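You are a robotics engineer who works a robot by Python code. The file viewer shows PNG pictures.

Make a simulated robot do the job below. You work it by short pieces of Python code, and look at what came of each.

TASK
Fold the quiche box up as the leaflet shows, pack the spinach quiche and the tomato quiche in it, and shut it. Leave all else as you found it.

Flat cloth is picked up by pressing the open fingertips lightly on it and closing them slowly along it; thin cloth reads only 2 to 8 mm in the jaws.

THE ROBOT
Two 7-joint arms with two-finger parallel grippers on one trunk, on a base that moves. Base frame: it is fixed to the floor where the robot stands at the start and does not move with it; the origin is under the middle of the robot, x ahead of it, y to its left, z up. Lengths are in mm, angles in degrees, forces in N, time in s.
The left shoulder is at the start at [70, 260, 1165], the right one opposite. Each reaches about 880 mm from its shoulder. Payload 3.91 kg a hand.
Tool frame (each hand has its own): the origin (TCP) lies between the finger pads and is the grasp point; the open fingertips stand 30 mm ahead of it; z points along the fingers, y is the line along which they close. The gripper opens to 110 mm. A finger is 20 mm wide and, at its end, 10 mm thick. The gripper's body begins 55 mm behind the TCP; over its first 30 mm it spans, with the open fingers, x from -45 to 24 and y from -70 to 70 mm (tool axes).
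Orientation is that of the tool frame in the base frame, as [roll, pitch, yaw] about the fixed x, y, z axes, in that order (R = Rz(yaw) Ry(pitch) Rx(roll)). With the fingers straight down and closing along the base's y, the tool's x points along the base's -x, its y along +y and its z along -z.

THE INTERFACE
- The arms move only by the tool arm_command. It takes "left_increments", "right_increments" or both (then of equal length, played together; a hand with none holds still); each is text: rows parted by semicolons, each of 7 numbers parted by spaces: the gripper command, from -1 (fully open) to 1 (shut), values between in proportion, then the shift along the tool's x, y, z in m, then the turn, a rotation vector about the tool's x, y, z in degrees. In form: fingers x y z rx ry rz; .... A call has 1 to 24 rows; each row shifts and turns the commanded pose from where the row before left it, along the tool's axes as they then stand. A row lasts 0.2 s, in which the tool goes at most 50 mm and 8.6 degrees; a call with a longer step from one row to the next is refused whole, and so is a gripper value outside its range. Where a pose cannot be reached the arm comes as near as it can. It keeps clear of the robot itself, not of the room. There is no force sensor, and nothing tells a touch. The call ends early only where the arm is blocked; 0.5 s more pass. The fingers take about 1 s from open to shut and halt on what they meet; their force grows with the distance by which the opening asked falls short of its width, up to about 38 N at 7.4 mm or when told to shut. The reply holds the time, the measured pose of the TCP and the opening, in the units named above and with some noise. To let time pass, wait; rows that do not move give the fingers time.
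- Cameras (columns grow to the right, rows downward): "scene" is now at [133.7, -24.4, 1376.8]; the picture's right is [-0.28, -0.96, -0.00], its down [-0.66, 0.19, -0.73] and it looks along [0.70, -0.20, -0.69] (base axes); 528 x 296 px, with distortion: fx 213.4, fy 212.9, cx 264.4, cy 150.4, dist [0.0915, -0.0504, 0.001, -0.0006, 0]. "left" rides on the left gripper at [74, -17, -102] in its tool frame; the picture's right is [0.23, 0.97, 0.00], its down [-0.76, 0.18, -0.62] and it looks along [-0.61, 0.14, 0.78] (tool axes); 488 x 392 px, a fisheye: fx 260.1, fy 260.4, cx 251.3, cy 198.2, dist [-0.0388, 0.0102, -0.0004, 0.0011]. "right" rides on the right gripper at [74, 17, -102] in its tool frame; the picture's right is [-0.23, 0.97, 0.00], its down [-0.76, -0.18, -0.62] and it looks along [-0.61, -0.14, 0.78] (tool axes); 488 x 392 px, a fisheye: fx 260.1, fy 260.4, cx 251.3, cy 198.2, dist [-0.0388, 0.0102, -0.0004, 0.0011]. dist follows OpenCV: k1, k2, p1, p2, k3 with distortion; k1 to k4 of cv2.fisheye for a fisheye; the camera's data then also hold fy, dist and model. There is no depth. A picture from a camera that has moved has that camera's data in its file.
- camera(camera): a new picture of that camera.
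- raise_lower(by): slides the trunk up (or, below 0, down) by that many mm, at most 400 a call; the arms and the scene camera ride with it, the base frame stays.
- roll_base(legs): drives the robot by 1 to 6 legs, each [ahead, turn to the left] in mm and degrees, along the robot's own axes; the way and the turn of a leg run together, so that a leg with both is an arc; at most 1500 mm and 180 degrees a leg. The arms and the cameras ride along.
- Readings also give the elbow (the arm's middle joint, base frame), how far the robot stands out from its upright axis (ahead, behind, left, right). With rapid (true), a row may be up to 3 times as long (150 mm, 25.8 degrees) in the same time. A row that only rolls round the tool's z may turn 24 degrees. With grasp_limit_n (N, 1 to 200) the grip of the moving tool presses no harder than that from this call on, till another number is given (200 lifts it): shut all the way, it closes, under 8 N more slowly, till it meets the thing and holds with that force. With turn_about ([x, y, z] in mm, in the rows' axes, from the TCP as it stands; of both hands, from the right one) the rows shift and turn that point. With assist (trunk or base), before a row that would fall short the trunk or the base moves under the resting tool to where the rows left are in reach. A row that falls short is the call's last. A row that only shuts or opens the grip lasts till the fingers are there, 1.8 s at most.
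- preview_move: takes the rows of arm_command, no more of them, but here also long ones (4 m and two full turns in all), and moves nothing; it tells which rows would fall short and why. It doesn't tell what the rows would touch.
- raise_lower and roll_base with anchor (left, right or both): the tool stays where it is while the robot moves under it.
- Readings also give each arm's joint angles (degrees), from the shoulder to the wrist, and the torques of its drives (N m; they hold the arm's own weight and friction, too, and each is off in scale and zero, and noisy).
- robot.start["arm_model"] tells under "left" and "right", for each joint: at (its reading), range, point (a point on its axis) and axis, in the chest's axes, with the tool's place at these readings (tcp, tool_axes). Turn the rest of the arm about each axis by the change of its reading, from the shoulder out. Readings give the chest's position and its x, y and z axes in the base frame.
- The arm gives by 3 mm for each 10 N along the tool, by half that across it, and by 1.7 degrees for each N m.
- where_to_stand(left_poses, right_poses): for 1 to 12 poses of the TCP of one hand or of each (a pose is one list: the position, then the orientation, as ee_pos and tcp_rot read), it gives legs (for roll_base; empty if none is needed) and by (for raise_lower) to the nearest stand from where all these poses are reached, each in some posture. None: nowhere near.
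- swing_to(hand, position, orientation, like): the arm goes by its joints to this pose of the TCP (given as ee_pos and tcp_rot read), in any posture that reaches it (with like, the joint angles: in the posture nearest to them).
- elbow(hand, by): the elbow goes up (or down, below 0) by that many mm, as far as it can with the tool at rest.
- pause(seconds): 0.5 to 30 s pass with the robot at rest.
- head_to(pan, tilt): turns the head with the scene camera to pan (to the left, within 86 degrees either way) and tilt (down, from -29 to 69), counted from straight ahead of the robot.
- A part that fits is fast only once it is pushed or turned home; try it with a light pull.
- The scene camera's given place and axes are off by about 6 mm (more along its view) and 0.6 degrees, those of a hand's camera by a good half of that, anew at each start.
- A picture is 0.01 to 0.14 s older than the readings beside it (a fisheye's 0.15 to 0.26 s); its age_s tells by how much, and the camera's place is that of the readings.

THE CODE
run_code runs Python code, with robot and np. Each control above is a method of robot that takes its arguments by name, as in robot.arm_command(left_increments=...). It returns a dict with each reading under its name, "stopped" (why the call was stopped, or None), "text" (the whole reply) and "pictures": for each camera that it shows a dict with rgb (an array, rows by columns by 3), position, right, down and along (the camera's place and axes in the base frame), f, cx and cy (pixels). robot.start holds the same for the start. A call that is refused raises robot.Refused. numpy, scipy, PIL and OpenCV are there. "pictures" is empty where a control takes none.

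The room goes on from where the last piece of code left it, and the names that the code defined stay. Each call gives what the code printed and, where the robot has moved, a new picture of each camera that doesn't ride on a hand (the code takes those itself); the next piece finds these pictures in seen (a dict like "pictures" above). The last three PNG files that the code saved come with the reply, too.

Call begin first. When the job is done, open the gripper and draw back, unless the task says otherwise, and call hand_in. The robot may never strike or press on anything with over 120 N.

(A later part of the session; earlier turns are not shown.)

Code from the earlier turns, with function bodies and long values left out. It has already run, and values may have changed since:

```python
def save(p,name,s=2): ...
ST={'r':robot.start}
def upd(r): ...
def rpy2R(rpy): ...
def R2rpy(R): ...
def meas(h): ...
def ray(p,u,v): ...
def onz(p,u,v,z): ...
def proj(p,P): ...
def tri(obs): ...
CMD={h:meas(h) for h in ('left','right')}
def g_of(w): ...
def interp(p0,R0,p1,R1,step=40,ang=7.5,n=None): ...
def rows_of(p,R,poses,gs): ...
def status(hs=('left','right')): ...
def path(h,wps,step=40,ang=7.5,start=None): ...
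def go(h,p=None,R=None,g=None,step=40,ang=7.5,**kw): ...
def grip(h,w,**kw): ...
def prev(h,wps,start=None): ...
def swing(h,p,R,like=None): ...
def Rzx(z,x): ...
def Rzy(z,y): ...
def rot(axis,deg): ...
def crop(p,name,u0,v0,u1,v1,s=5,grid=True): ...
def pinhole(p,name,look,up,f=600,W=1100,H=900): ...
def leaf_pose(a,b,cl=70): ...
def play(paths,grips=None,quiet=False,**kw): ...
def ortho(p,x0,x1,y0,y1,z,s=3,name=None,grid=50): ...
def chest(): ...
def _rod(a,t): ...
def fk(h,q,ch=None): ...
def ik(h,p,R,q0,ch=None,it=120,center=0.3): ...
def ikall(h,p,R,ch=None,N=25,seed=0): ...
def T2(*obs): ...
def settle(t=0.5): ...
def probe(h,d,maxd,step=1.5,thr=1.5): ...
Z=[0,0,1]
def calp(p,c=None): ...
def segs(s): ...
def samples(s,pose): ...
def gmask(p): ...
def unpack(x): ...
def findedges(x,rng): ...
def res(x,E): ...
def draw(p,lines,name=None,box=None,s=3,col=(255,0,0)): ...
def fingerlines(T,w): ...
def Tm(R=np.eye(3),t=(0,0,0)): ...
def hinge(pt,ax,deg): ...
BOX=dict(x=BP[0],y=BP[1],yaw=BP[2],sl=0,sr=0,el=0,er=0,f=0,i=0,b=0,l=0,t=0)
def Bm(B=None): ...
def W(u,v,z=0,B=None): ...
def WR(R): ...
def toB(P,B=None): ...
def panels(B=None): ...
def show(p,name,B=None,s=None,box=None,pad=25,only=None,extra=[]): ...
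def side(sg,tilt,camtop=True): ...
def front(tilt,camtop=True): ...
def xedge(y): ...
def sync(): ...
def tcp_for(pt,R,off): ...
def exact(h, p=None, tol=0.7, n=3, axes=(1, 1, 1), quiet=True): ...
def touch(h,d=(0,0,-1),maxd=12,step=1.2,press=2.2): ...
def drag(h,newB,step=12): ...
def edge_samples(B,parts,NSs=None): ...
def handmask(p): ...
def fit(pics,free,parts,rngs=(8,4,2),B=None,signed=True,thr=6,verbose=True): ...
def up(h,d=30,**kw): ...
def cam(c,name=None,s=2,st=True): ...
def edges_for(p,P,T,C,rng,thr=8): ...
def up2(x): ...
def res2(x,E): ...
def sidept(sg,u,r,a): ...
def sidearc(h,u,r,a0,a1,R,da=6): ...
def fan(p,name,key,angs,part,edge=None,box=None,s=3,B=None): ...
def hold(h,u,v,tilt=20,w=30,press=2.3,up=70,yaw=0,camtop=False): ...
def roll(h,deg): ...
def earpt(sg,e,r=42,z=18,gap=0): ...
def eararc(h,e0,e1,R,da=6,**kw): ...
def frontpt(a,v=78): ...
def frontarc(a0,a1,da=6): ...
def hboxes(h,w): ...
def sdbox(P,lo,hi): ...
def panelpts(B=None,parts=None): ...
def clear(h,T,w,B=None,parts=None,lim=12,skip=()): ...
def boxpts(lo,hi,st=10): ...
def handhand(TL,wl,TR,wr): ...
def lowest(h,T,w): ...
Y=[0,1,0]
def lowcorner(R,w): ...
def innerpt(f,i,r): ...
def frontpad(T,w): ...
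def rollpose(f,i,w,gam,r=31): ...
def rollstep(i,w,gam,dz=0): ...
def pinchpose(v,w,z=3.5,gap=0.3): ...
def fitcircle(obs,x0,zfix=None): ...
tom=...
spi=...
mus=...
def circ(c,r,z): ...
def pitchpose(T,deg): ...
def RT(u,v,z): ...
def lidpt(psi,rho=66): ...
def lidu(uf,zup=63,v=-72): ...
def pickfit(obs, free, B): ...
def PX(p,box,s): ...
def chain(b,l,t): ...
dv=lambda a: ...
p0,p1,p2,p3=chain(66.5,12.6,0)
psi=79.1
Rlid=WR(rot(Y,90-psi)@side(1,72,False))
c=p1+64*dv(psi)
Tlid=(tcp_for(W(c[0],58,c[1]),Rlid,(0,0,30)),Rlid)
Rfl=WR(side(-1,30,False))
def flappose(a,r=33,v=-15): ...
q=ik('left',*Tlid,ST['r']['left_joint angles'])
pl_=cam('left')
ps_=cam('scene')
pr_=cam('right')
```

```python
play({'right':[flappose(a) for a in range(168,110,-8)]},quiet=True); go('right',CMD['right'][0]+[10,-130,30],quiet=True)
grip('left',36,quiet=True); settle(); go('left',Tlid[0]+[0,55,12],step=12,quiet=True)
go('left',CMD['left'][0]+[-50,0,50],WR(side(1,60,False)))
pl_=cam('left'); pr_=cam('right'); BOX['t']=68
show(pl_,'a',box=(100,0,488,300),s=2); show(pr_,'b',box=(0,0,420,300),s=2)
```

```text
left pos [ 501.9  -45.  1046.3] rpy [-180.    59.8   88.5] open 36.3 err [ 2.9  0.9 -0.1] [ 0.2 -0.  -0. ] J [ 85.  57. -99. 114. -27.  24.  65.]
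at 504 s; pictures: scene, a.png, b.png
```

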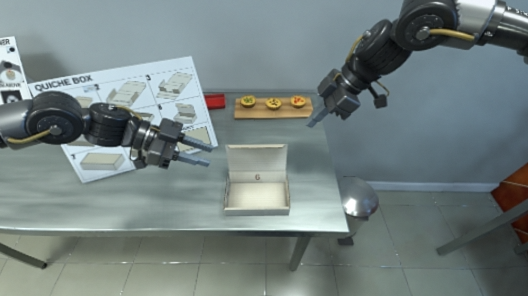

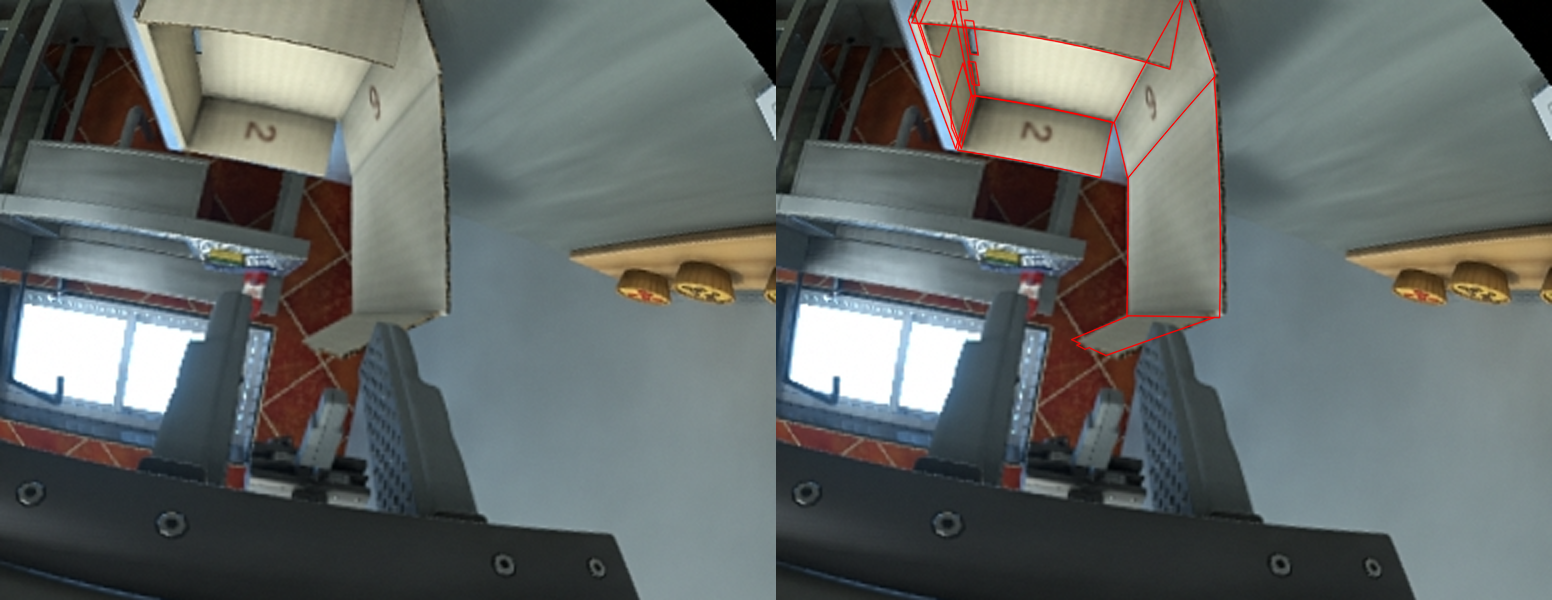

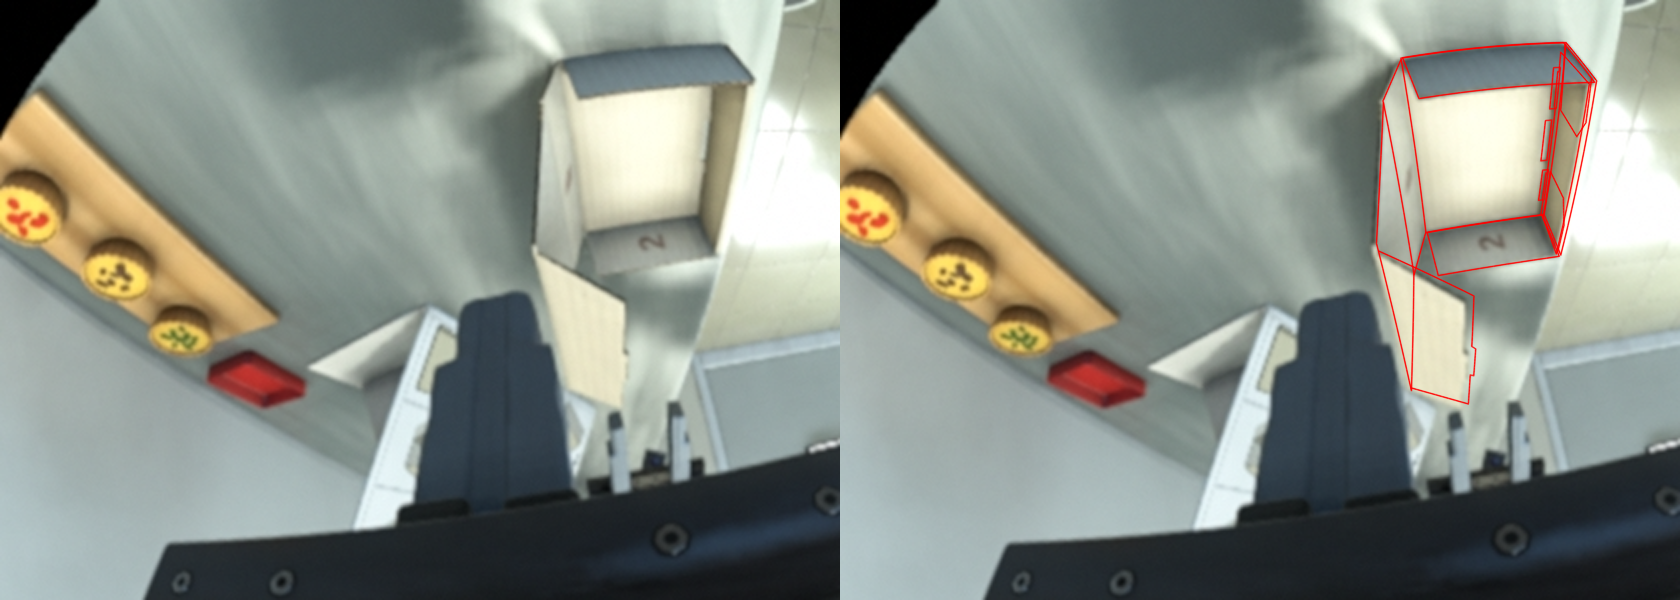

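```python
a=PX(pl_,(100,0),2); b=PX(pr_,(0,0),2)
oa=[a(440,73,'b',1),a(448,313,'l',1),a(393,68,'sl',1),a(141,22,'sl',2),a(352,176,'b',2),a(326,176,'sr',1),a(339,121,'base',3),a(353,314,'l',2),a(303,342,'t',6)]
ob=[b(533,245,'l',2),b(626,302,'t',6),b(541,100,'b',2),b(579,99,'sr',1),b(753,82,'sr',2),b(623,406,'t',1)]
print(pickfit(ob,['x','y','yaw','b','l','t'],BOX)); BOX.update(pickfit(oa+ob,['x','y','yaw','b','l','t'],BOX))
PP=np.concatenate(list(panelpts(parts=['sl','sr','i','b','l','t']).values()))
def qpts(u,v):
    a=np.linspace(0,2*np.pi,60); return np.array([W(u+r*np.cos(t),v+r*np.sin(t),z) for r,z in ((34.5,25),(33,19),(31,10)) for t in a])
def minclear(T,w,P,h='right'):
    L=(P-T[0])@T[1]; return min(sdbox(L,lo,hi).min() for lo,hi in hboxes(h,w).values())-0.75
def qpose(u,v,yaw,tilt,top,z=13):
    R=WR(rot(Z,yaw)@front(tilt,top)); return tcp_for(W(u,v,z),R,(0,0,30-8)) if 0 else tcp_for(W(u,v,z+10),R,(0,0,30-10/np.cos(np.radians(tilt)))),R
out=[]
for v1,v2 in ((44,-42),(-44,42)):
  for tilt in (15,22,30):
    for yaw in (0,15,25,35,45,55):
      for top in (False,True):
        T1=qpose(4,v1,yaw,tilt,top); T2_=qpose(4,v2,yaw,tilt,top)
        c1=minclear(T1,76,PP); c2=min(minclear(T2_,76,PP),minclear(T2_,76,qpts(4,v1)))
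        out.append((round(min(c1,c2),1),v1,tilt,yaw,top,round(c1,1),round(c2,1)))
for o in sorted(out,reverse=True)[:14]: print(o)
```

```text
{'x': 460.8, 'y': -184.7, 'yaw': -1.4, 'b': 65.5, 'l': 13.1, 't': 64.5} [-0.5 -0.7  0.3 -0.2  0.   0.6 -0.3 -0.   0.4  0.2  0.3  0.7]
{'x': 460.8, 'y': -184.7, 'yaw': -1.4, 'b': 65.5, 'l': 13.1, 't': 64.5}
{'x': 461.2, 'y': -184.7, 'yaw': -1.4, 'b': 65.8, 'l': 12.7, 't': 64.8} [ 0.6  1.1  0.2  2.1  0.7  0.1 -2.6 -0.1  0.4  0.9 -0.6  0.6 -0.4  0.6  0.3  0.7 -1.5  0.6 -0.8 -0.6  0.1 -0.3 -0.   0.6 -0.6 -0.   0.2  0.2  0.2  0.7]
(np.float64(-1.4), 44, 22, 55, False, np.float64(-1.4), np.float64(-1.1))
(np.float64(-1.8), -44, 22, 55, False, np.float64(-1.7), np.float64(-1.8))
(np.float64(-3.2), 44, 30, 55, True, np.float64(-3.2), np.float64(-2.9))
(np.float64(-3.2), 44, 30, 55, False, np.float64(-3.2), np.float64(-2.9))
(np.float64(-3.5), 44, 15, 45, False, np.float64(-3.5), np.float64(-1.6))
(np.float64(-3.6), -44, 30, 55, True, np.float64(-3.6), np.float64(-3.5))
(np.float64(-3.6), -44, 30, 55, False, np.float64(-3.6), np.float64(-3.5))
(np.float64(-3.7), 44, 22, 45, False, np.float64(1.2), np.float64(-3.7))
(np.float64(-4.1), -44, 15, 45, False, np.float64(-2.9), np.float64(-4.1))
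(np.float64(-4.3), 44, 15, 35, False, np.float64(-0.9), np.float64(-4.3))
(np.float64(-5.2), -44, 22, 45, False, np.float64(-5.2), np.float64(0.8))
(np.float64(-5.3), 44, 22, 35, False, np.float64(0.9), np.float64(-5.3))
(np.float64(-5.4), -44, 15, 35, False, np.float64(-5.4), np.float64(0.9))
(np.float64(-5.8), 44, 15, 0, False, np.float64(-5.8), np.float64(-5.8))
at 504 s; pictures: none, as the robot has not moved
```

```python
from scipy.optimize import differential_evolution
PPs=PP[::2]
def score(x,tilt,other=None):
    u,v,yaw=x; T=qpose(u,v,yaw,tilt,False); c=minclear(T,75,PPs)
    c=min(c,88.75-abs(v)-34.3,u+46-34.3,53-28.5-u)
    if other is not None: c=min(c,minclear(T,75,qpts(*other)),np.hypot(u-other[0],v-other[1])-68.6)
    return c
for tilt in (18,25,32):
    for nm,bd,oth in (('L first',[(-8,12),(38,52),(0,80)],None),('R second',[(-8,12),(-52,-25),(0,80)],(4,47)),('R first',[(-8,12),(-52,-38),(0,80)],None),('L second',[(-8,12),(25,52),(0,80)],(4,-47))):
        s=differential_evolution(lambda x:-score(x,tilt,oth),bd,seed=1,maxiter=12,popsize=8,polish=False); print(tilt,nm,s.x,round(-s.fun,1))
```

```text
18 L first [ 3.8 38.1 36.5] 6.7
18 R second [  7.  -31.   42.6] 6.4
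18 R first [  6.9 -38.3  48. ] 2.7
18 L second [ 4.3 36.9 35.2] 7.3
25 L first [10.4 38.5 42.2] 7.6
25 R second [ 11.9 -30.2  48.7] 6.5
25 R first [ 11.7 -38.5  61.6] 3.6
25 L second [10.8 34.1 38.9] 9.0
32 L first [11.9 39.3 41.7] 5.5
32 R second [ 11.8 -30.5  49.1] 3.9
32 R first [ 11.5 -40.1  65. ] 2.4
32 L second [11.9 34.7 36.9] 7.3
at 504 s; pictures: none, as the robot has not moved
```

```python
TILT=24
for x,oth in (((9,44,42),None),((10,43,44),None),((11,-32,48),(9,44)),((10,-32,46),(9,44))): print(x,round(score(x,TILT,oth),1))
def pickpose(q,yaw,z=13,zb=879.8):
    R=rot(Z,yaw)@front(TILT,False); return tcp_for([q[0],q[1],zb+z+10],R,(0,0,30-10/np.cos(np.radians(TILT)))),R
def chs(bx,hd,z): return (np.array([bx+2,-194,z]),rot(Z,hd))
for bx,hd,z in ((60,22,1200),(70,25,1200),(80,20,1164),(90,22,1230)):
    print(bx,hd,z)
    for q,yaw in ((spi,45),(spi,60),(tom,40),(tom,55)):
        o=ik('right',*pickpose(q,yaw),[85,10,-100,60,-50,10,120],chs(bx,hd,z)); print('   pick',yaw,o[0].round(0),round(o[1],1),round(o[2]))
    for x in ((9,44,42),(11,-32,48)):
        o=ik('right',*qpose(*x,TILT,False),[85,10,-100,110,-50,-20,120],chs(bx,-2,z)); print('   place',o[0].round(0),round(o[1],1),round(o[2]))
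```

```text
(9, 44, 42) 4.7
(10, 43, 44) 4.8
(11, -32, 48) 5.4
(10, -32, 46) 4.6
60 22 1200
   pick 45 [  91.   12. -116.   27.  -52.   24.   95.] 0.0 25
   pick 60 [  91.   11. -133.   24.  -39.   42.   92.] 0.0 14
   pick 40 [ 89.  45. -98.  55. -59.   7.  85.] 0.0 25
   pick 55 [  91.   42. -104.   46.  -58.   20.   68.] 0.0 26
   place [  99.   -6. -109.  118.  -64.  -25.  169.] 0.0 3
   place [  99.    8. -111.  128.  -59.  -27.  157.] 0.0 15
70 25 1200
   pick 45 [ 89.  23. -99.  41. -59.   7.  90.] 0.0 25
   pick 60 [  90.   21. -109.   33.  -55.   23.   77.] 0.0 29
   pick 40 [ 89.  52. -97.  64. -59.   4.  89.] 0.0 25
   pick 55 [  91.   50. -101.   57.  -58.   15.   71.] 0.0 26
   place [  99.   -7. -109.  120.  -65.  -26.  171.] 1.6 1
   place [ 100.    7. -112.  130.  -59.  -28.  159.] 0.0 13
80 20 1164
   pick 45 [  93.   14. -106.   35.  -59.   15.   93.] 0.0 25
   pick 60 [  95.   11. -120.   29.  -52.   33.   84.] 0.0 27
   pick 40 [  95.   45. -102.   62.  -60.    7.   91.] 0.0 24
   pick 55 [  96.   43. -105.   55.  -60.   18.   73.] 0.0 24
   place [ 104.   -7. -105.  124.  -67.  -21.  171.] 26.9 1
   place [ 107.    5. -112.  134.  -57.  -24.  165.] 0.0 7
90 22 1230
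   pick 45 [ 85.  20. -95.  41. -58.   2.  89.] 0.0 26
   pick 60 [  87.   18. -105.   34.  -55.   18.   76.] 0.0 29
   pick 40 [ 84.  49. -94.  66. -57.   1.  89.] 0.0 27
   pick 55 [ 86.  48. -98.  59. -57.  11.  72.] 0.0 27
   place [  93.   -8. -109.  121.  -69.  -31.  171.] 13.0 1
   place [  95.    4. -115.  131.  -60.  -34.  162.] 0.0 10
at 504 s; pictures: none, as the robot has not moved
```

```python
x_keep=BOX['x']
for bxx in (461,545):
  BOX['x']=bxx
  for bx,hd,z in ((70,25,1200),(70,12,1200),(70,0,1200),(20,0,1200)):
    print(bxx,bx,hd,z,[(lambda o:(o[0].round(0).tolist(),round(o[1],1),round(o[2])))(ik('right',*qpose(*x,TILT,False),[85,10,-100,110,-50,-20,120],chs(bx,hd,z))) for x in ((9,44,42),(11,-32,48))])
BOX['x']=x_keep
```

```text
461 70 25 1200 [([127.0, -21.0, -146.0, 143.0, -20.0, -46.0, 171.0], np.float64(263.6), 1), ([123.0, -9.0, -146.0, 143.0, -24.0, -57.0, 171.0], np.float64(280.8), 1)]
461 70 12 1200 [([106.0, -1.0, -119.0, 133.0, -61.0, -31.0, 171.0], np.float64(96.7), 1), ([111.0, 8.0, -132.0, 142.0, -46.0, -39.0, 171.0], np.float64(20.4), 1)]
461 70 0 1200 [([99.0, -5.0, -108.0, 122.0, -67.0, -26.0, 171.0], np.float64(13.6), 1), ([101.0, 8.0, -114.0, 132.0, -59.0, -30.0, 162.0], np.float64(0.0), 10)]
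461 20 0 1200 [([97.0, -1.0, -107.0, 113.0, -63.0, -23.0, 161.0], np.float64(0.0), 11), ([97.0, 13.0, -109.0, 123.0, -60.0, -24.0, 148.0], np.float64(0.0), 21)]
545 70 25 1200 [([104.0, 23.0, -121.0, 133.0, -62.0, -31.0, 171.0], np.float64(40.8), 1), ([103.0, 39.0, -122.0, 141.0, -60.0, -34.0, 162.0], np.float64(0.0), 3)]
545 70 12 1200 [([99.0, 12.0, -111.0, 120.0, -63.0, -25.0, 165.0], np.float64(0.0), 7), ([98.0, 27.0, -112.0, 128.0, -60.0, -27.0, 151.0], np.float64(0.0), 16)]
545 70 0 1200 [([95.0, 2.0, -106.0, 107.0, -63.0, -21.0, 152.0], np.float64(0.0), 20), ([95.0, 15.0, -106.0, 116.0, -59.0, -21.0, 140.0], np.float64(0.0), 25)]
545 20 0 1200 [([93.0, 3.0, -103.0, 97.0, -62.0, -18.0, 141.0], np.float64(0.0), 22), ([93.0, 16.0, -104.0, 105.0, -59.0, -17.0, 130.0], np.float64(0.0), 25)]
at 504 s; pictures: none, as the robot has not moved
```

```python
Rg2=WR(side(1,20,False)); q=tcp_for(W(-51,5,22),Rg2,(0,0,30)); print(clear('left',(q,Rg2),30,lim=10))
go('right',CMD['right'][0]+[-30,-50,0],quiet=True)
go('left',CMD['left'][0]+[-90,0,0],quiet=True); go('left',q+[0,0,50],Rg2,g=g_of(30),quiet=True); exact('left',q+[0,0,50]); go('left',CMD['left'][0]+[0,0,-50],step=10,quiet=True)
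grip('left',12,quiet=True); grip('left',None,grasp_limit_n=15); settle()
drag('left',dict(x=545,y=-192,yaw=-2.5),step=8)
grip('left',30,quiet=True); settle(); up('left',60,quiet=True); go('left',CMD['left'][0]+[20,60,10],WR(side(1,35,False)),quiet=True)
pl_=cam('left'); ps_=cam('scene'); show(pl_,'a',box=(100,0,488,300),s=2); show(ps_,'b')
```

```text
[]
left pos [ 411.1 -166.6  922. ] rpy [-179.9   19.8   88.4] open 6.2 err [ 3.4  1.9 -0.6] [ 0.2  0.1 -0.2] J [  89.   18. -109.  122.  -54.  -14.   98.]
left pos [ 495.7 -173.9  923. ] rpy [-179.8   19.8   87.5] open 6.2 err [3.9 0.9 0.4] [ 0.2  0.2 -0.1] J [  89.   18. -109.  103.  -52.   -3.   83.]
at 522 s; pictures: scene, a.png, b.png
```

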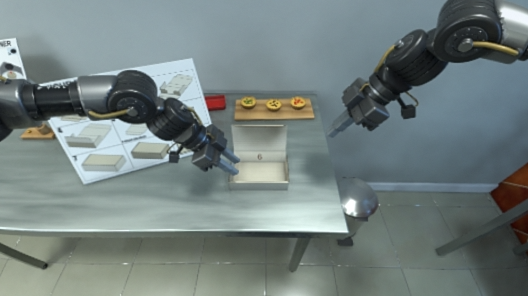

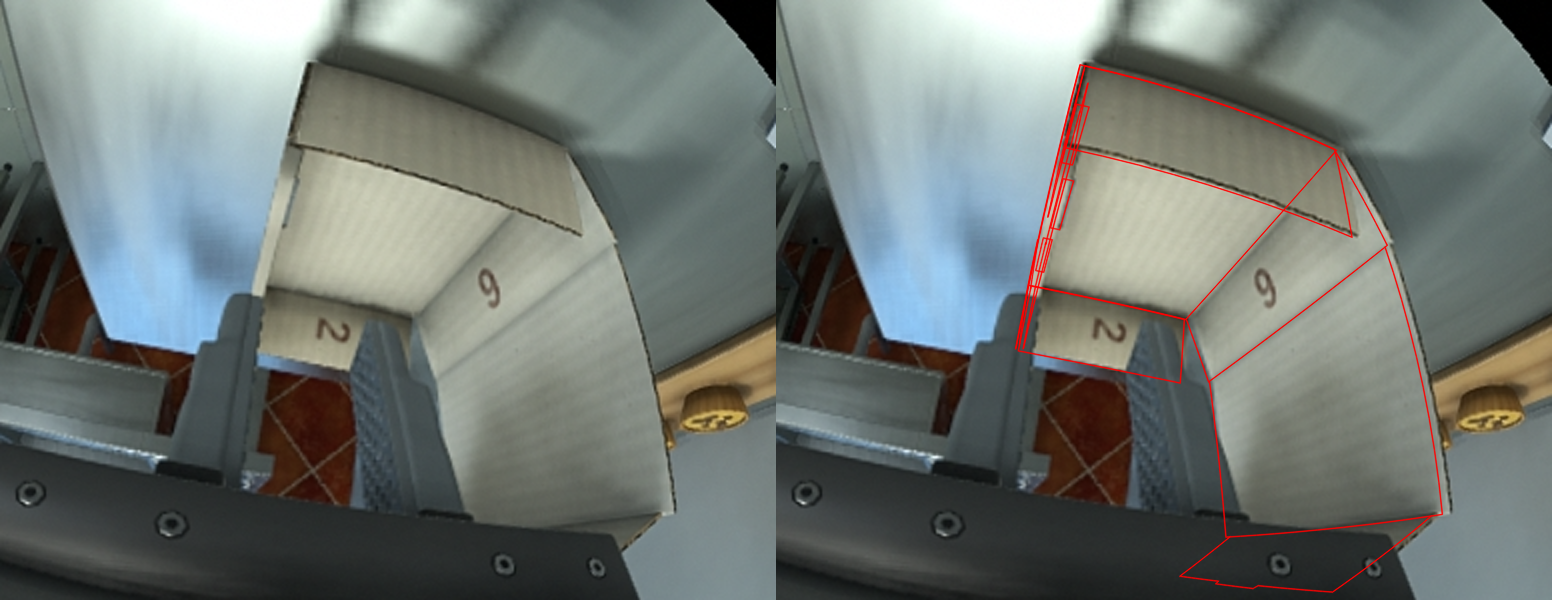

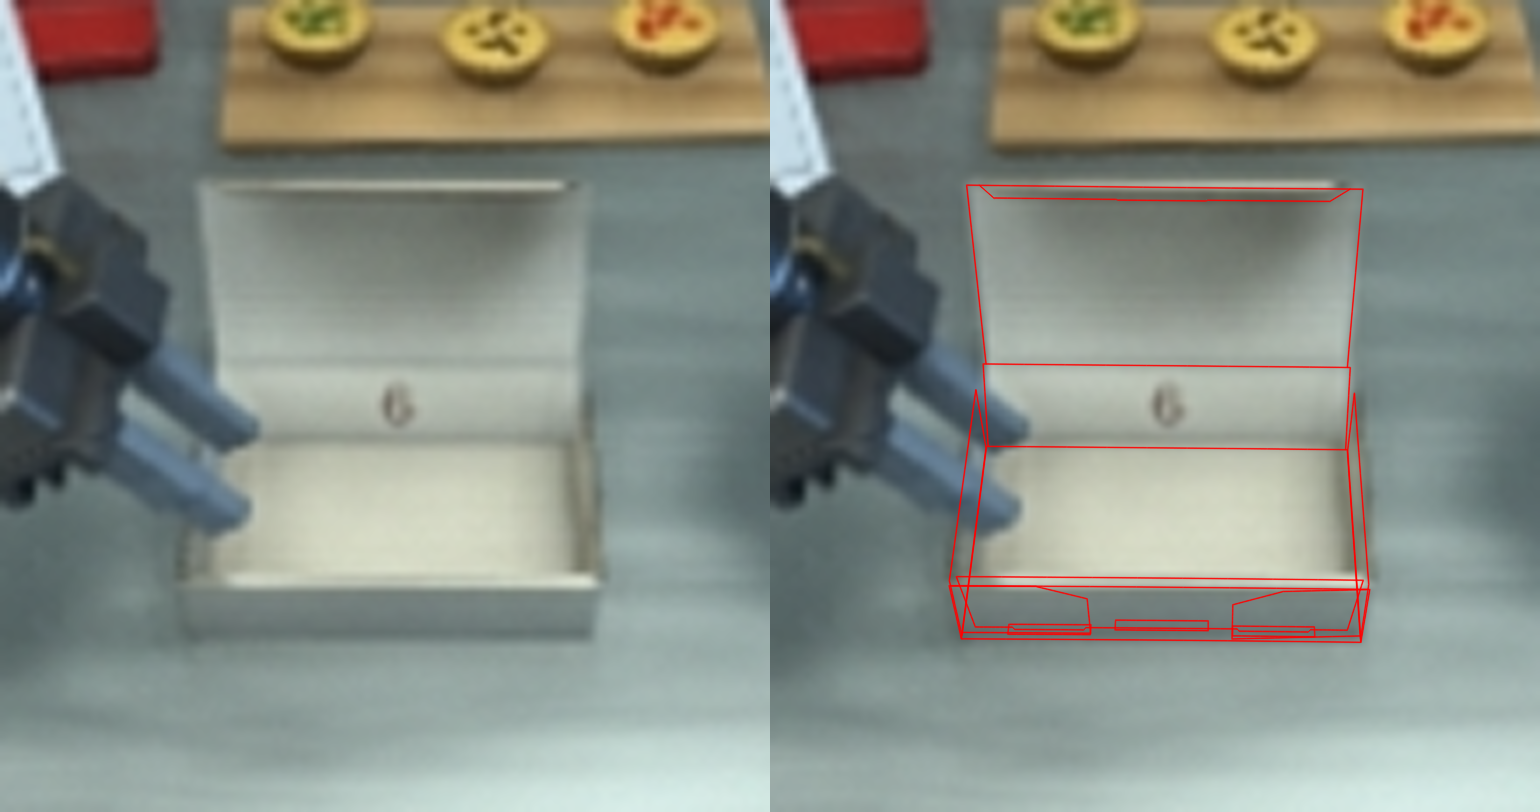

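```python
a=PX(pl_,(100,0),2)
oa=[a(616,243,'b',1),a(675,511,'l',1),a(582,235,'sl',1),a(298,144,'sl',2),a(312,62,'base',1),a(568,149,'base',0),a(414,316,'base',3),a(440,380,'b',2)]
BOX.update(pickfit(oa,['x','y','yaw','b','l'],BOX))
go('left',[400,20,1120],WR(side(1,15,False)),quiet=True); go('left',[370,90,1170],WR(side(1,10,False)))
go('right',[560,-430,1190],rot(Z,30)@front(TILT,False),g=g_of(88))
r=upd(robot.raise_lower(by=-60)); sync(); status()
r=upd(robot.roll_base(legs=[[55,0],[0,27]])); print(r['stopped'],r['robot x, y, heading'],r['chest position']); sync(); status()
r=upd(robot.head_to(pan=-22,tilt=45))
```

```text
{'x': 547.5, 'y': -190.0, 'yaw': -2.3, 'b': 65.2, 'l': 13.2} [ 1.5  0.4  0.3  0.9  0.8  0.3 -0.5  0.3 -0.8 -0.1 -0.5 -0.3  0.1  1.3 -1.1  0.5]
left pos [ 374.9   91.8 1169.8] rpy [179.9  10.   87.9] open 30.0 err [ 4.9  1.8 -0.2] [-0.  -0.1  0.2] J [ 137.   58. -108.  142.  -73.   33.   88.]
right pos [ 558.1 -428.7 1188.7] rpy [ 179.9   24.2 -150.2] open 88.5 err [-1.9  1.3 -1.3] [ 0.2 -0.1 -0.2] J [ 120.   40. -101.  112.  -71.    9.  134.]
left pos [ 373.9   92.7 1109.9] rpy [179.8  10.   87.9] open 30.0 err [0. 0. 0.] [0. 0. 0.] J [ 137.   58. -109.  141.  -73.   33.   87.]
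right pos [ 559.6 -429.2 1130.4] rpy [ 180.    24.2 -150.1] open 88.5 err [0. 0. 0.] [0. 0. 0.] J [ 121.   39. -101.  112.  -70.    9.  134.]
None [71.0, -196.9, 24.5] [72.1, -196.2, 1205.1]
left pos [ 265.3  220.9 1110.7] rpy [-180.    10.   114.4] open 30.0 err [0. 0. 0.] [0. 0. 0.] J [ 137.   58. -109.  142.  -73.   33.   87.]
right pos [ 663.6 -164.  1128.7] rpy [ 179.8   23.9 -123.6] open 88.5 err [0. 0. 0.] [0. 0. 0.] J [ 121.   39. -101.  111.  -71.    9.  133.]
at 533 s; pictures: scene
```

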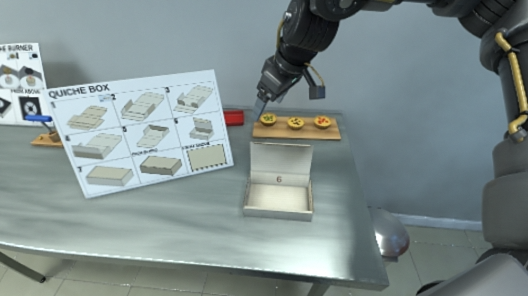

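```python
T=pickpose(spi,50); go('right',T[0]+[-60,-30,190],T[1],quiet=True); go('right',T[0]+[0,0,110],quiet=True); go('right',T[0]+[0,0,45],step=20)
pr_=cam('right','q4'); draw(pr_,[circ(q,q[3],904) for q in (tom,spi,mus)],'a',box=(60,20,420,260),s=4);
```

```text
right pos [ 897.2 -157.4  965.3] rpy [ 180.    23.9 -129.9] open 88.5 err [-1.1  0.5  0.1] [-0.1  0.1  0.1] J [  96.   22. -113.   44.  -54.   19.   95.]
at 537 s; pictures: scene, q4.png, a.png
```

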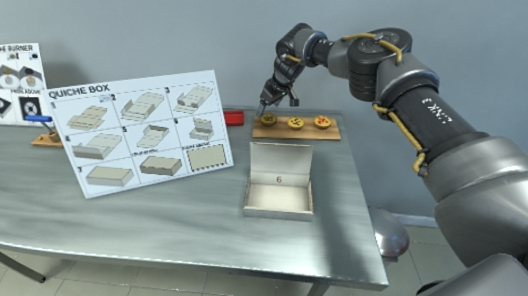

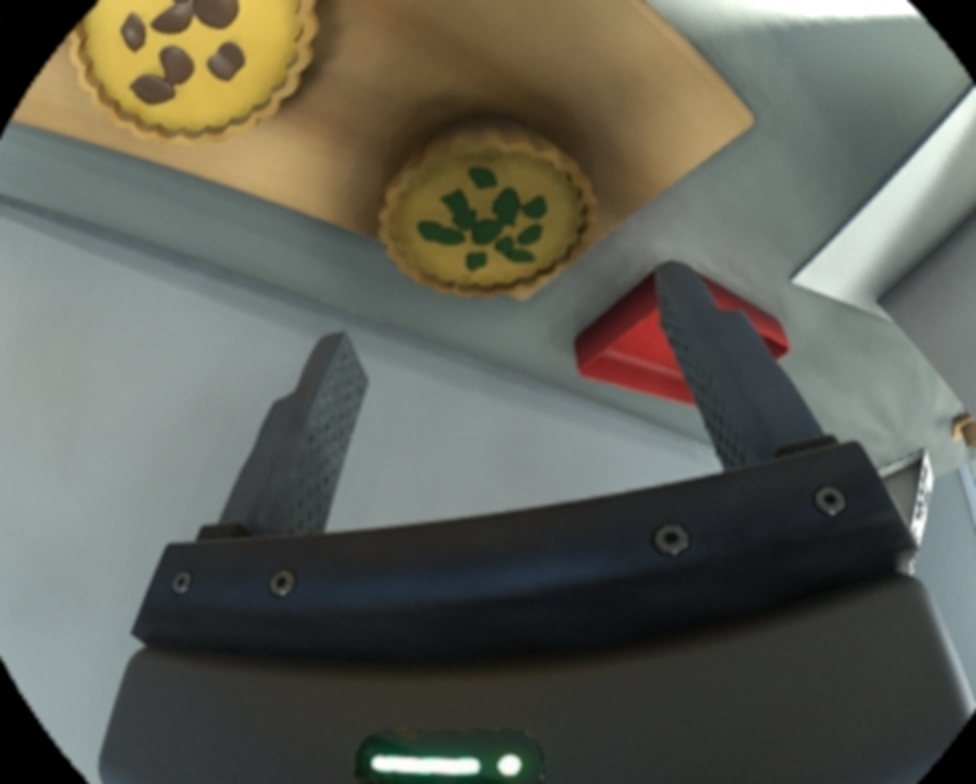

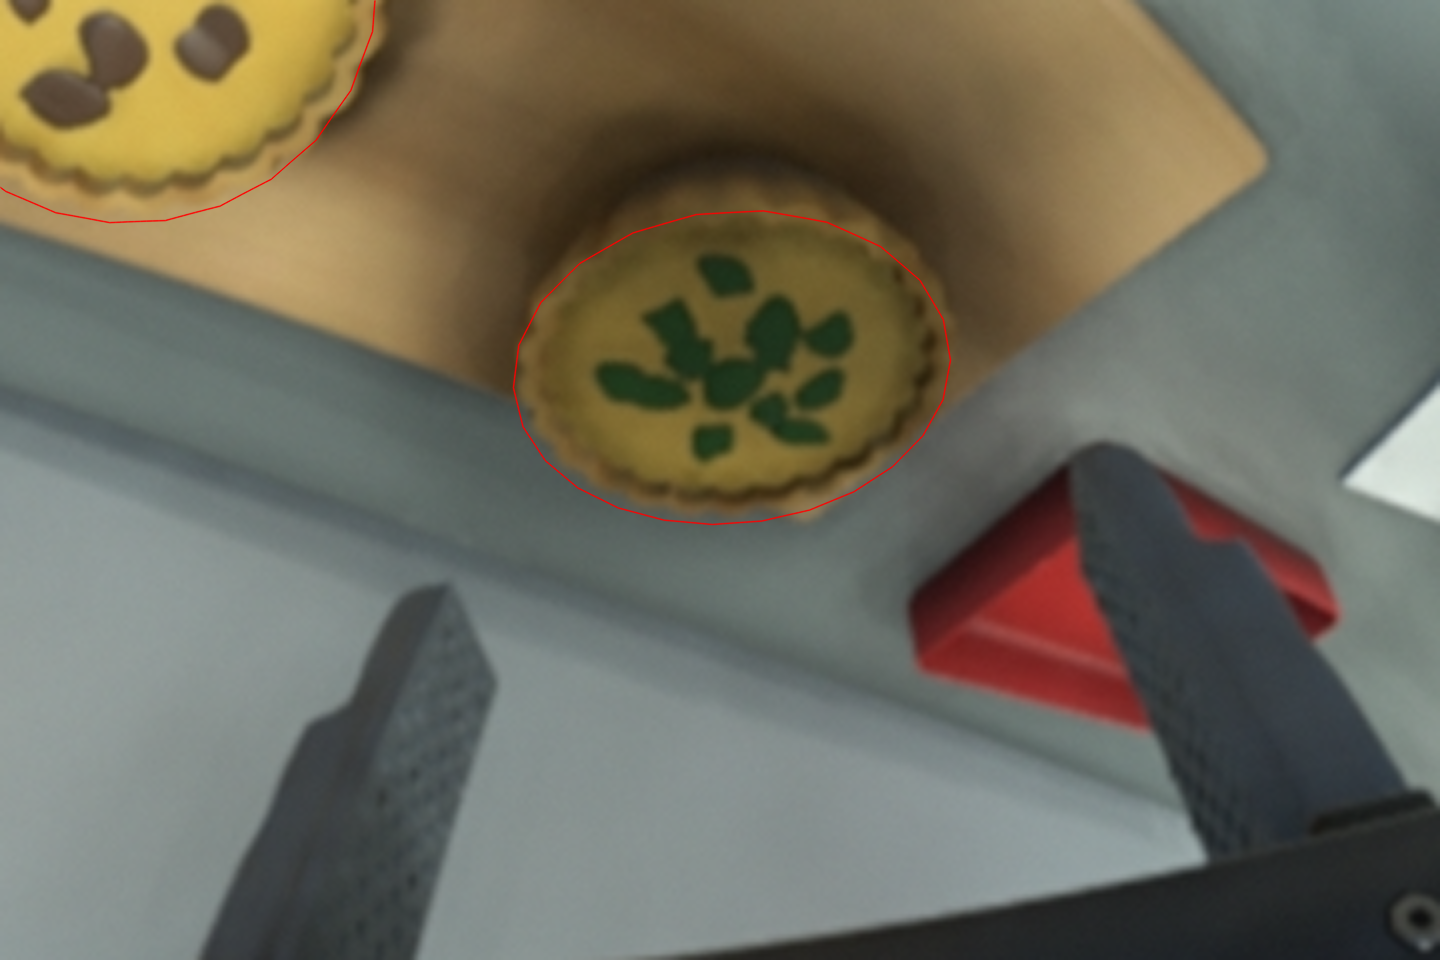

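```python
spi2=spi.copy(); spi2[:2]-=1.5*dv(50)
T=pickpose(spi2,50); go('right',T[0]+[0,0,15],step=10,quiet=True); exact('right',T[0]+[0,0,15]); go('right',CMD['right'][0]+[0,0,-15],step=5,quiet=True); exact('right',T[0],quiet=False)
pr_=cam('right'); draw(pr_,[circ(spi2,34.3,904)],'a',box=(100,60,400,280),s=3)
grip('right',78,quiet=True); grip('right',None,grasp_limit_n=5); settle(1); status(('right',))
pr_=cam('right'); draw(pr_,[circ(spi2,34.3,904)],'b',box=(100,60,400,280),s=3);
```

```text
exact right [0.8 0.4 1.1]
right pos [ 898.9 -159.2  922.3] rpy [-179.9   23.9 -129.9] open 67.8 err [0.9 0.2 1.8] [-0.1 -0.   0.1] J [  92.   22. -114.   42.  -50.   18.   94.]
right pos [ 898.9 -159.2  922.3] rpy [-179.9   23.9 -129.9] open 67.8 err [0.9 0.2 1.8] [-0.1 -0.   0.1] J [  92.   22. -114.   42.  -50.   18.   94.]
at 545 s; pictures: scene, a.png, b.png
```

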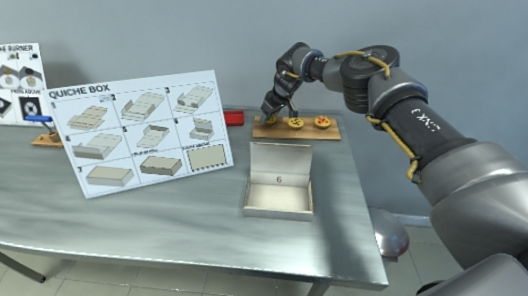

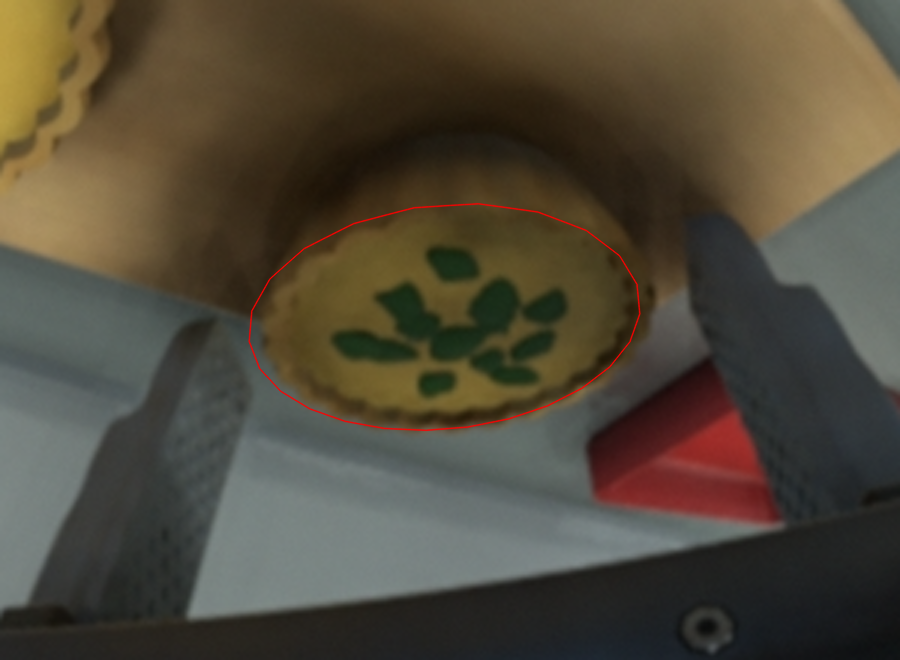

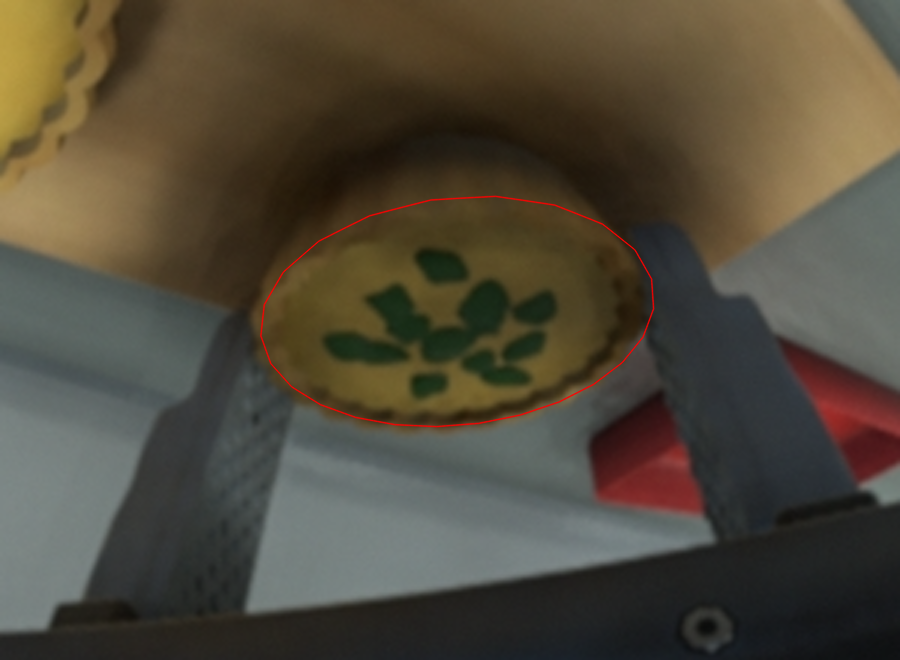

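```python
ZPICK=meas('right')[0][2]
go('right',CMD['right'][0]+[0,0,25],step=6)
pr_=cam('right'); crop(pr_,'a',100,60,400,280,3,False)
go('right',CMD['right'][0]+[-40,-15,100],step=18,quiet=True); go('right',[720,-230,1115],step=22)
pr_=cam('right'); crop(pr_,'b',100,60,400,280,3,False)
```

```text
right pos [ 898.2 -159.   945.8] rpy [-179.9   23.9 -129.9] open 67.8 err [0.2 0.4 0.3] [-0.1 -0.   0.1] J [  95.   22. -113.   43.  -53.   18.   94.]
right pos [ 720.9 -231.5 1116.6] rpy [-179.9   24.  -129.9] open 67.8 err [ 0.9 -1.5  1.6] [-0.1 -0.1  0.1] J [ 119.   47. -103.  106.  -72.    8.  125.]
at 552 s; pictures: scene, a.png, b.png
```

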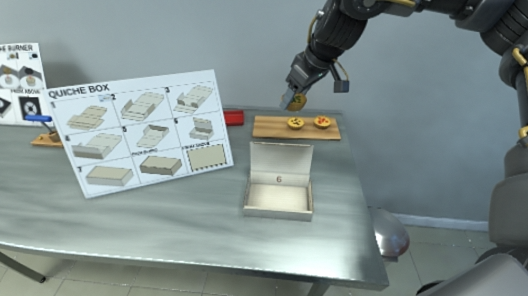

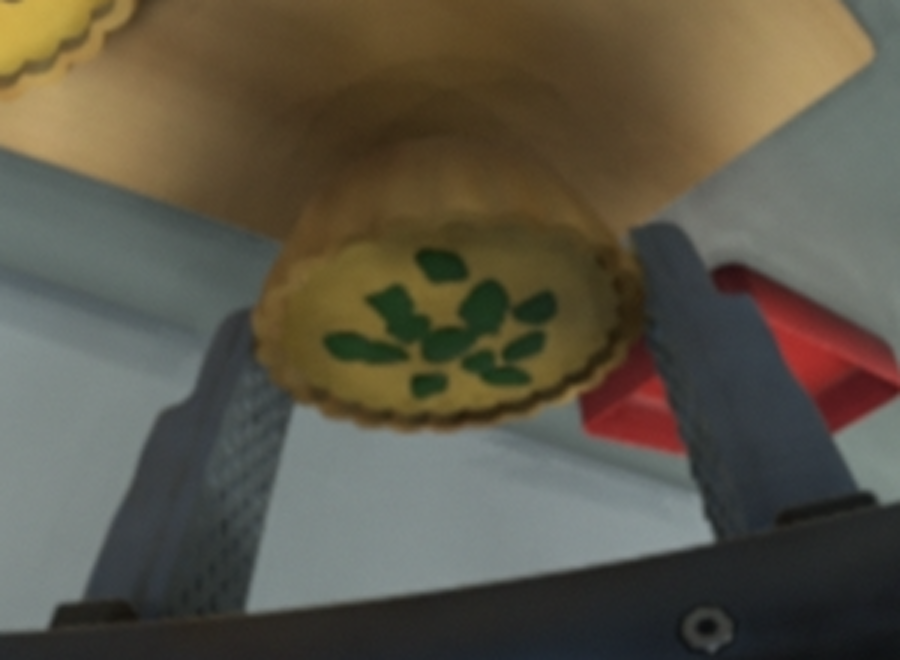

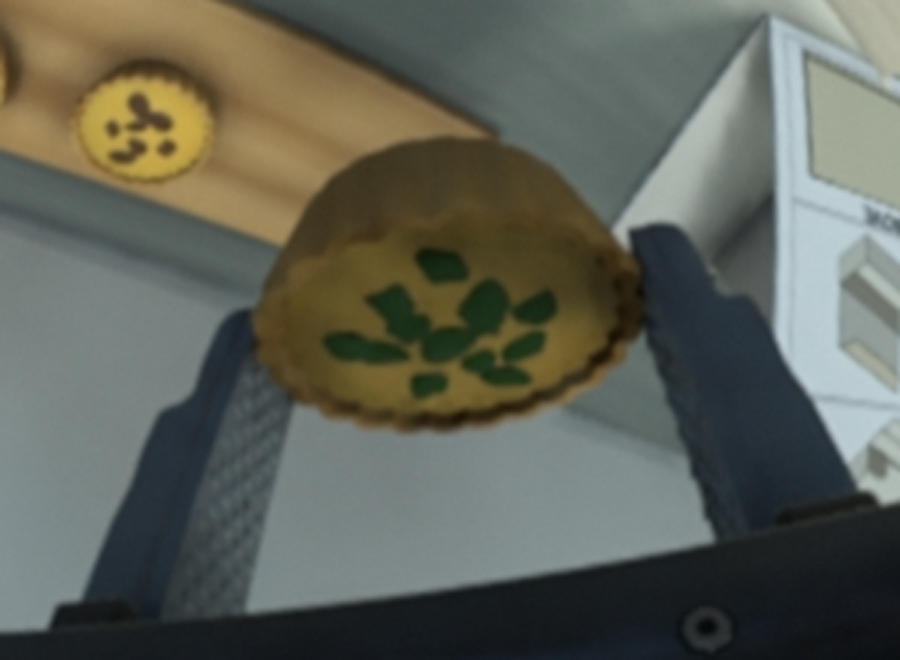

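```python
r=upd(robot.roll_base(legs=[[0,-26]])); print(r['stopped'],r['robot x, y, heading']); sync()
r=upd(robot.head_to(pan=0,tilt=50))
PP=np.concatenate(list(panelpts(parts=['sl','sr','i','b','l','t']).values()))
def qp(u,v,yaw,dz): 
    T=qpose(u,v,yaw,TILT,False); return (T[0]+[0,0,dz],T[1])
wp=[qp(-30,20,42,170),qp(-30,35,42,62),qp(9,44,42,55),qp(9,44,42,0)]
for A,B_ in zip(wp,wp[1:]): print([round(minclear(T,68,PP)) for T in interp(*A,*B_,step=10)])
go('right',[560,-400,1115],wp[0][1],step=22,ang=5,quiet=True); go('right',wp[0][0]+[0,0,10],wp[0][1],step=22,quiet=True); go('right',*wp[1],step=15)
pr_=cam('right'); ps_=cam('scene'); show(pr_,'a',box=(60,0,420,280),s=2); show(ps_,'b')
```

```text
None [70.2, -196.3, -0.8]
[47, 46, 47, 50, 52, 53, 52, 44, 38, 33, 26]
[23, 15, 7, 0, -4]
[-2, -1, 0, 2, 5, 6]
right pos [ 515.3 -159.1  971.5] rpy [-179.9   24.1 -140.5] open 67.8 err [ 2.3 -0.3 -1.7] [-0.  -0.1 -0.2] J [ 107.   -0. -107.  117.  -62.  -16.  166.]
at 563 s; pictures: scene, a.png, b.png
```

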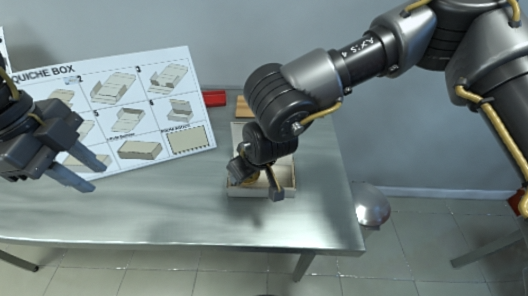

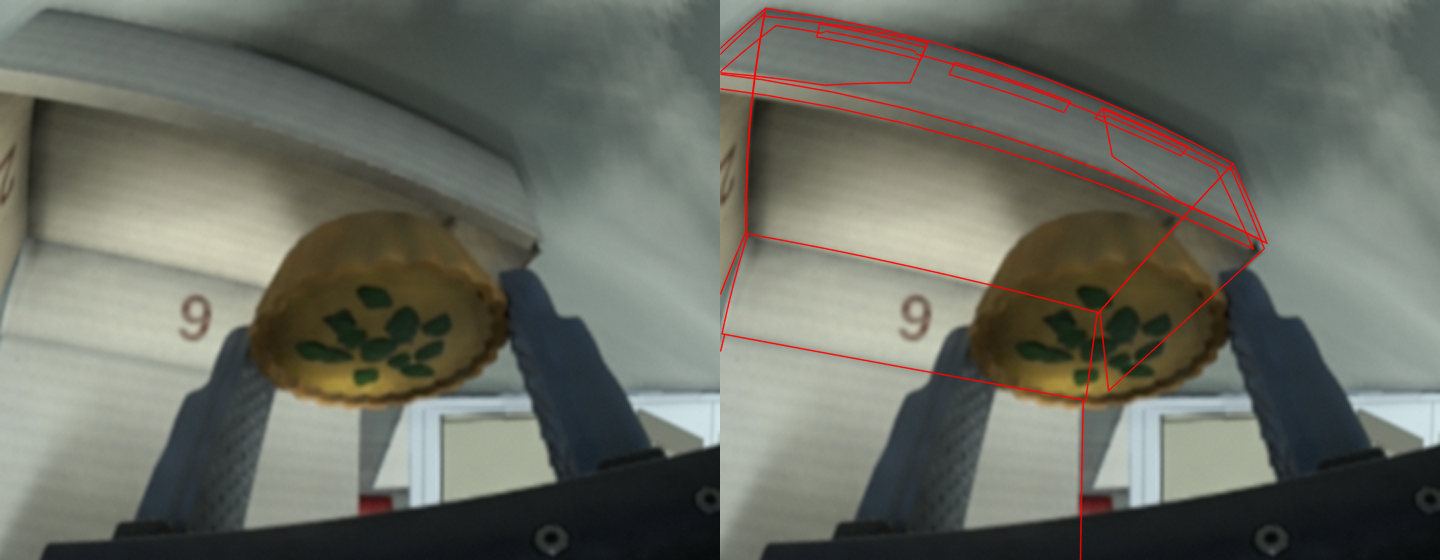

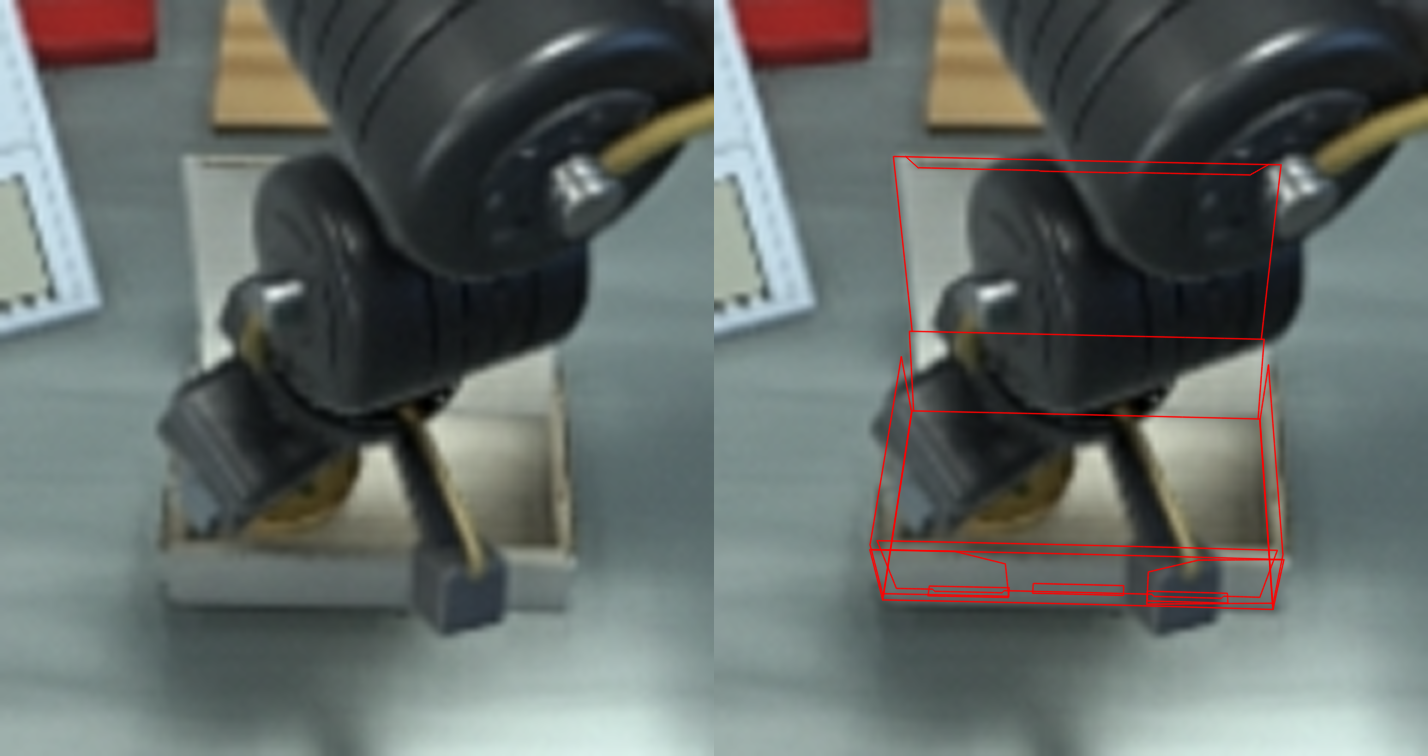

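```python
b=PX(pr_,(60,0),2)
print(pickfit([b(46,9,'base',2),b(26,240,'base',3),b(512,160,'base',1),b(540,241,'f',1)],['x','y','yaw'],BOX))
for dz in (60,50,40,30,20,10,0): print(dz,[round(minclear(qp(u,43,42,dz),70,PP)) for u in (-15,-10,-5,0,4,8,12)])
```

```text
{'x': 548.2, 'y': -190.4, 'yaw': -1.9} [-1.9  1.2 -0.1 -2.3 -0.5  1.2  2.3  0.5]
{'x': 548.2, 'y': -190.4, 'yaw': -1.9}
60 [16, 11, 6, 2, -1, -2, -4]
50 [13, 13, 8, 3, 0, -3, -6]
40 [3, 6, 10, 7, 3, -1, -4]
30 [-2, 3, 4, 3, 3, 0, -2]
20 [-4, -1, 3, 3, 3, 3, -1]
10 [-5, -3, 1, 3, 5, 5, 2]
0 [-5, -7, -4, 0, 3, 7, 4]
at 563 s; pictures: none, as the robot has not moved
```

```python
BOX.update(x=548,y=-190.3,yaw=-2.1); PP=np.concatenate(list(panelpts(parts=['sl','sr','i','b','l','t']).values()))
def pathclear(wp,w,other=None):
    out=[]
    for A,B_ in zip(wp,wp[1:]):
        out.append([round(min(minclear(T,w,PP),99 if other is None else minclear(T,w,qpts(*other)))) for T in interp(*qp(*A),*qp(*B_),step=7,ang=4)])
    print(out)
wp1=[(-30,35,42,62),(-10,28,36,52),(-3,28,34,35),(0,30,35,20),(5,36,38,8),(8,44,42,3)]
pathclear(wp1,70); pathclear(wp1,75)
for x in wp1: print(ik('right',*qp(*x),ST['r']['right_joint angles'])[0].round(0))
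wp2=[(-25,-25,45,90),(-12,-30,42,52),(-3,-31,42,38),(4,-31,44,22),(8,-31,46,10),(10,-31,47,0)]
pathclear(wp2,70,(8,44)); pathclear(wp2,75,(8,44))
```

```text
[[23, 20, 18, 17], [15, 14, 15], [14, 13, 12], [10, 9, 8], [8, 6]]
[[23, 20, 18, 17], [14, 13, 13], [12, 12, 11], [9, 7, 7], [6, 4]]
[ 107.   -0. -106.  118.  -62.  -16.  165.]
[ 105.    0. -107.  114.  -63.  -17.  168.]
[ 102.   -0. -108.  112.  -64.  -19.  168.]
[  99.    0. -107.  111.  -64.  -21.  165.]
[  96.    1. -107.  108.  -64.  -21.  158.]
[  95.    1. -105.  106.  -63.  -21.  152.]
[[35, 29, 24, 19, 17, 16], [12, 11, 12], [12, 12, 12], [10, 6], [6, 7]]
[[35, 29, 24, 19, 17, 15], [11, 9, 10], [10, 11, 11], [9, 6], [6, 5]]
at 563 s; pictures: none, as the robot has not moved
```

```python
wp1=[(-10,28,39,52),(-3,28,38,35),(0,30,38,20),(5,36,39,10),(8,44,42,7)]
pathclear([(-30,35,42,62)]+wp1,70)
for x in wp1: 
    go('right',*qp(*x),step=6,ang=2,quiet=True)
    if not ST['ok']: break
exact('right',qp(8,44,42,7)[0],quiet=False); status(('right',))
pr_=cam('right'); show(pr_,'a',box=(60,0,420,280),s=2); print(qp(8,44,42,0)[0],ZPICK-(879.3-871.5))
```

```text
[[23, 20, 18, 15], [13, 12, 13], [12, 11, 11], [9, 9], [7, 4]]
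exact right [ 0.5 -0.6 -1.6]
right pos [ 552.2 -152.2  916.6] rpy [ 179.8   23.9 -140.2] open 67.8 err [ 0.3  0.3 -1.5] [ 0.1  0.2 -0. ] J [  99.   -0. -112.  107.  -56.  -19.  154.]
[ 551.7 -151.6  911.2] 914.5
at 570 s; pictures: scene, a.png
```

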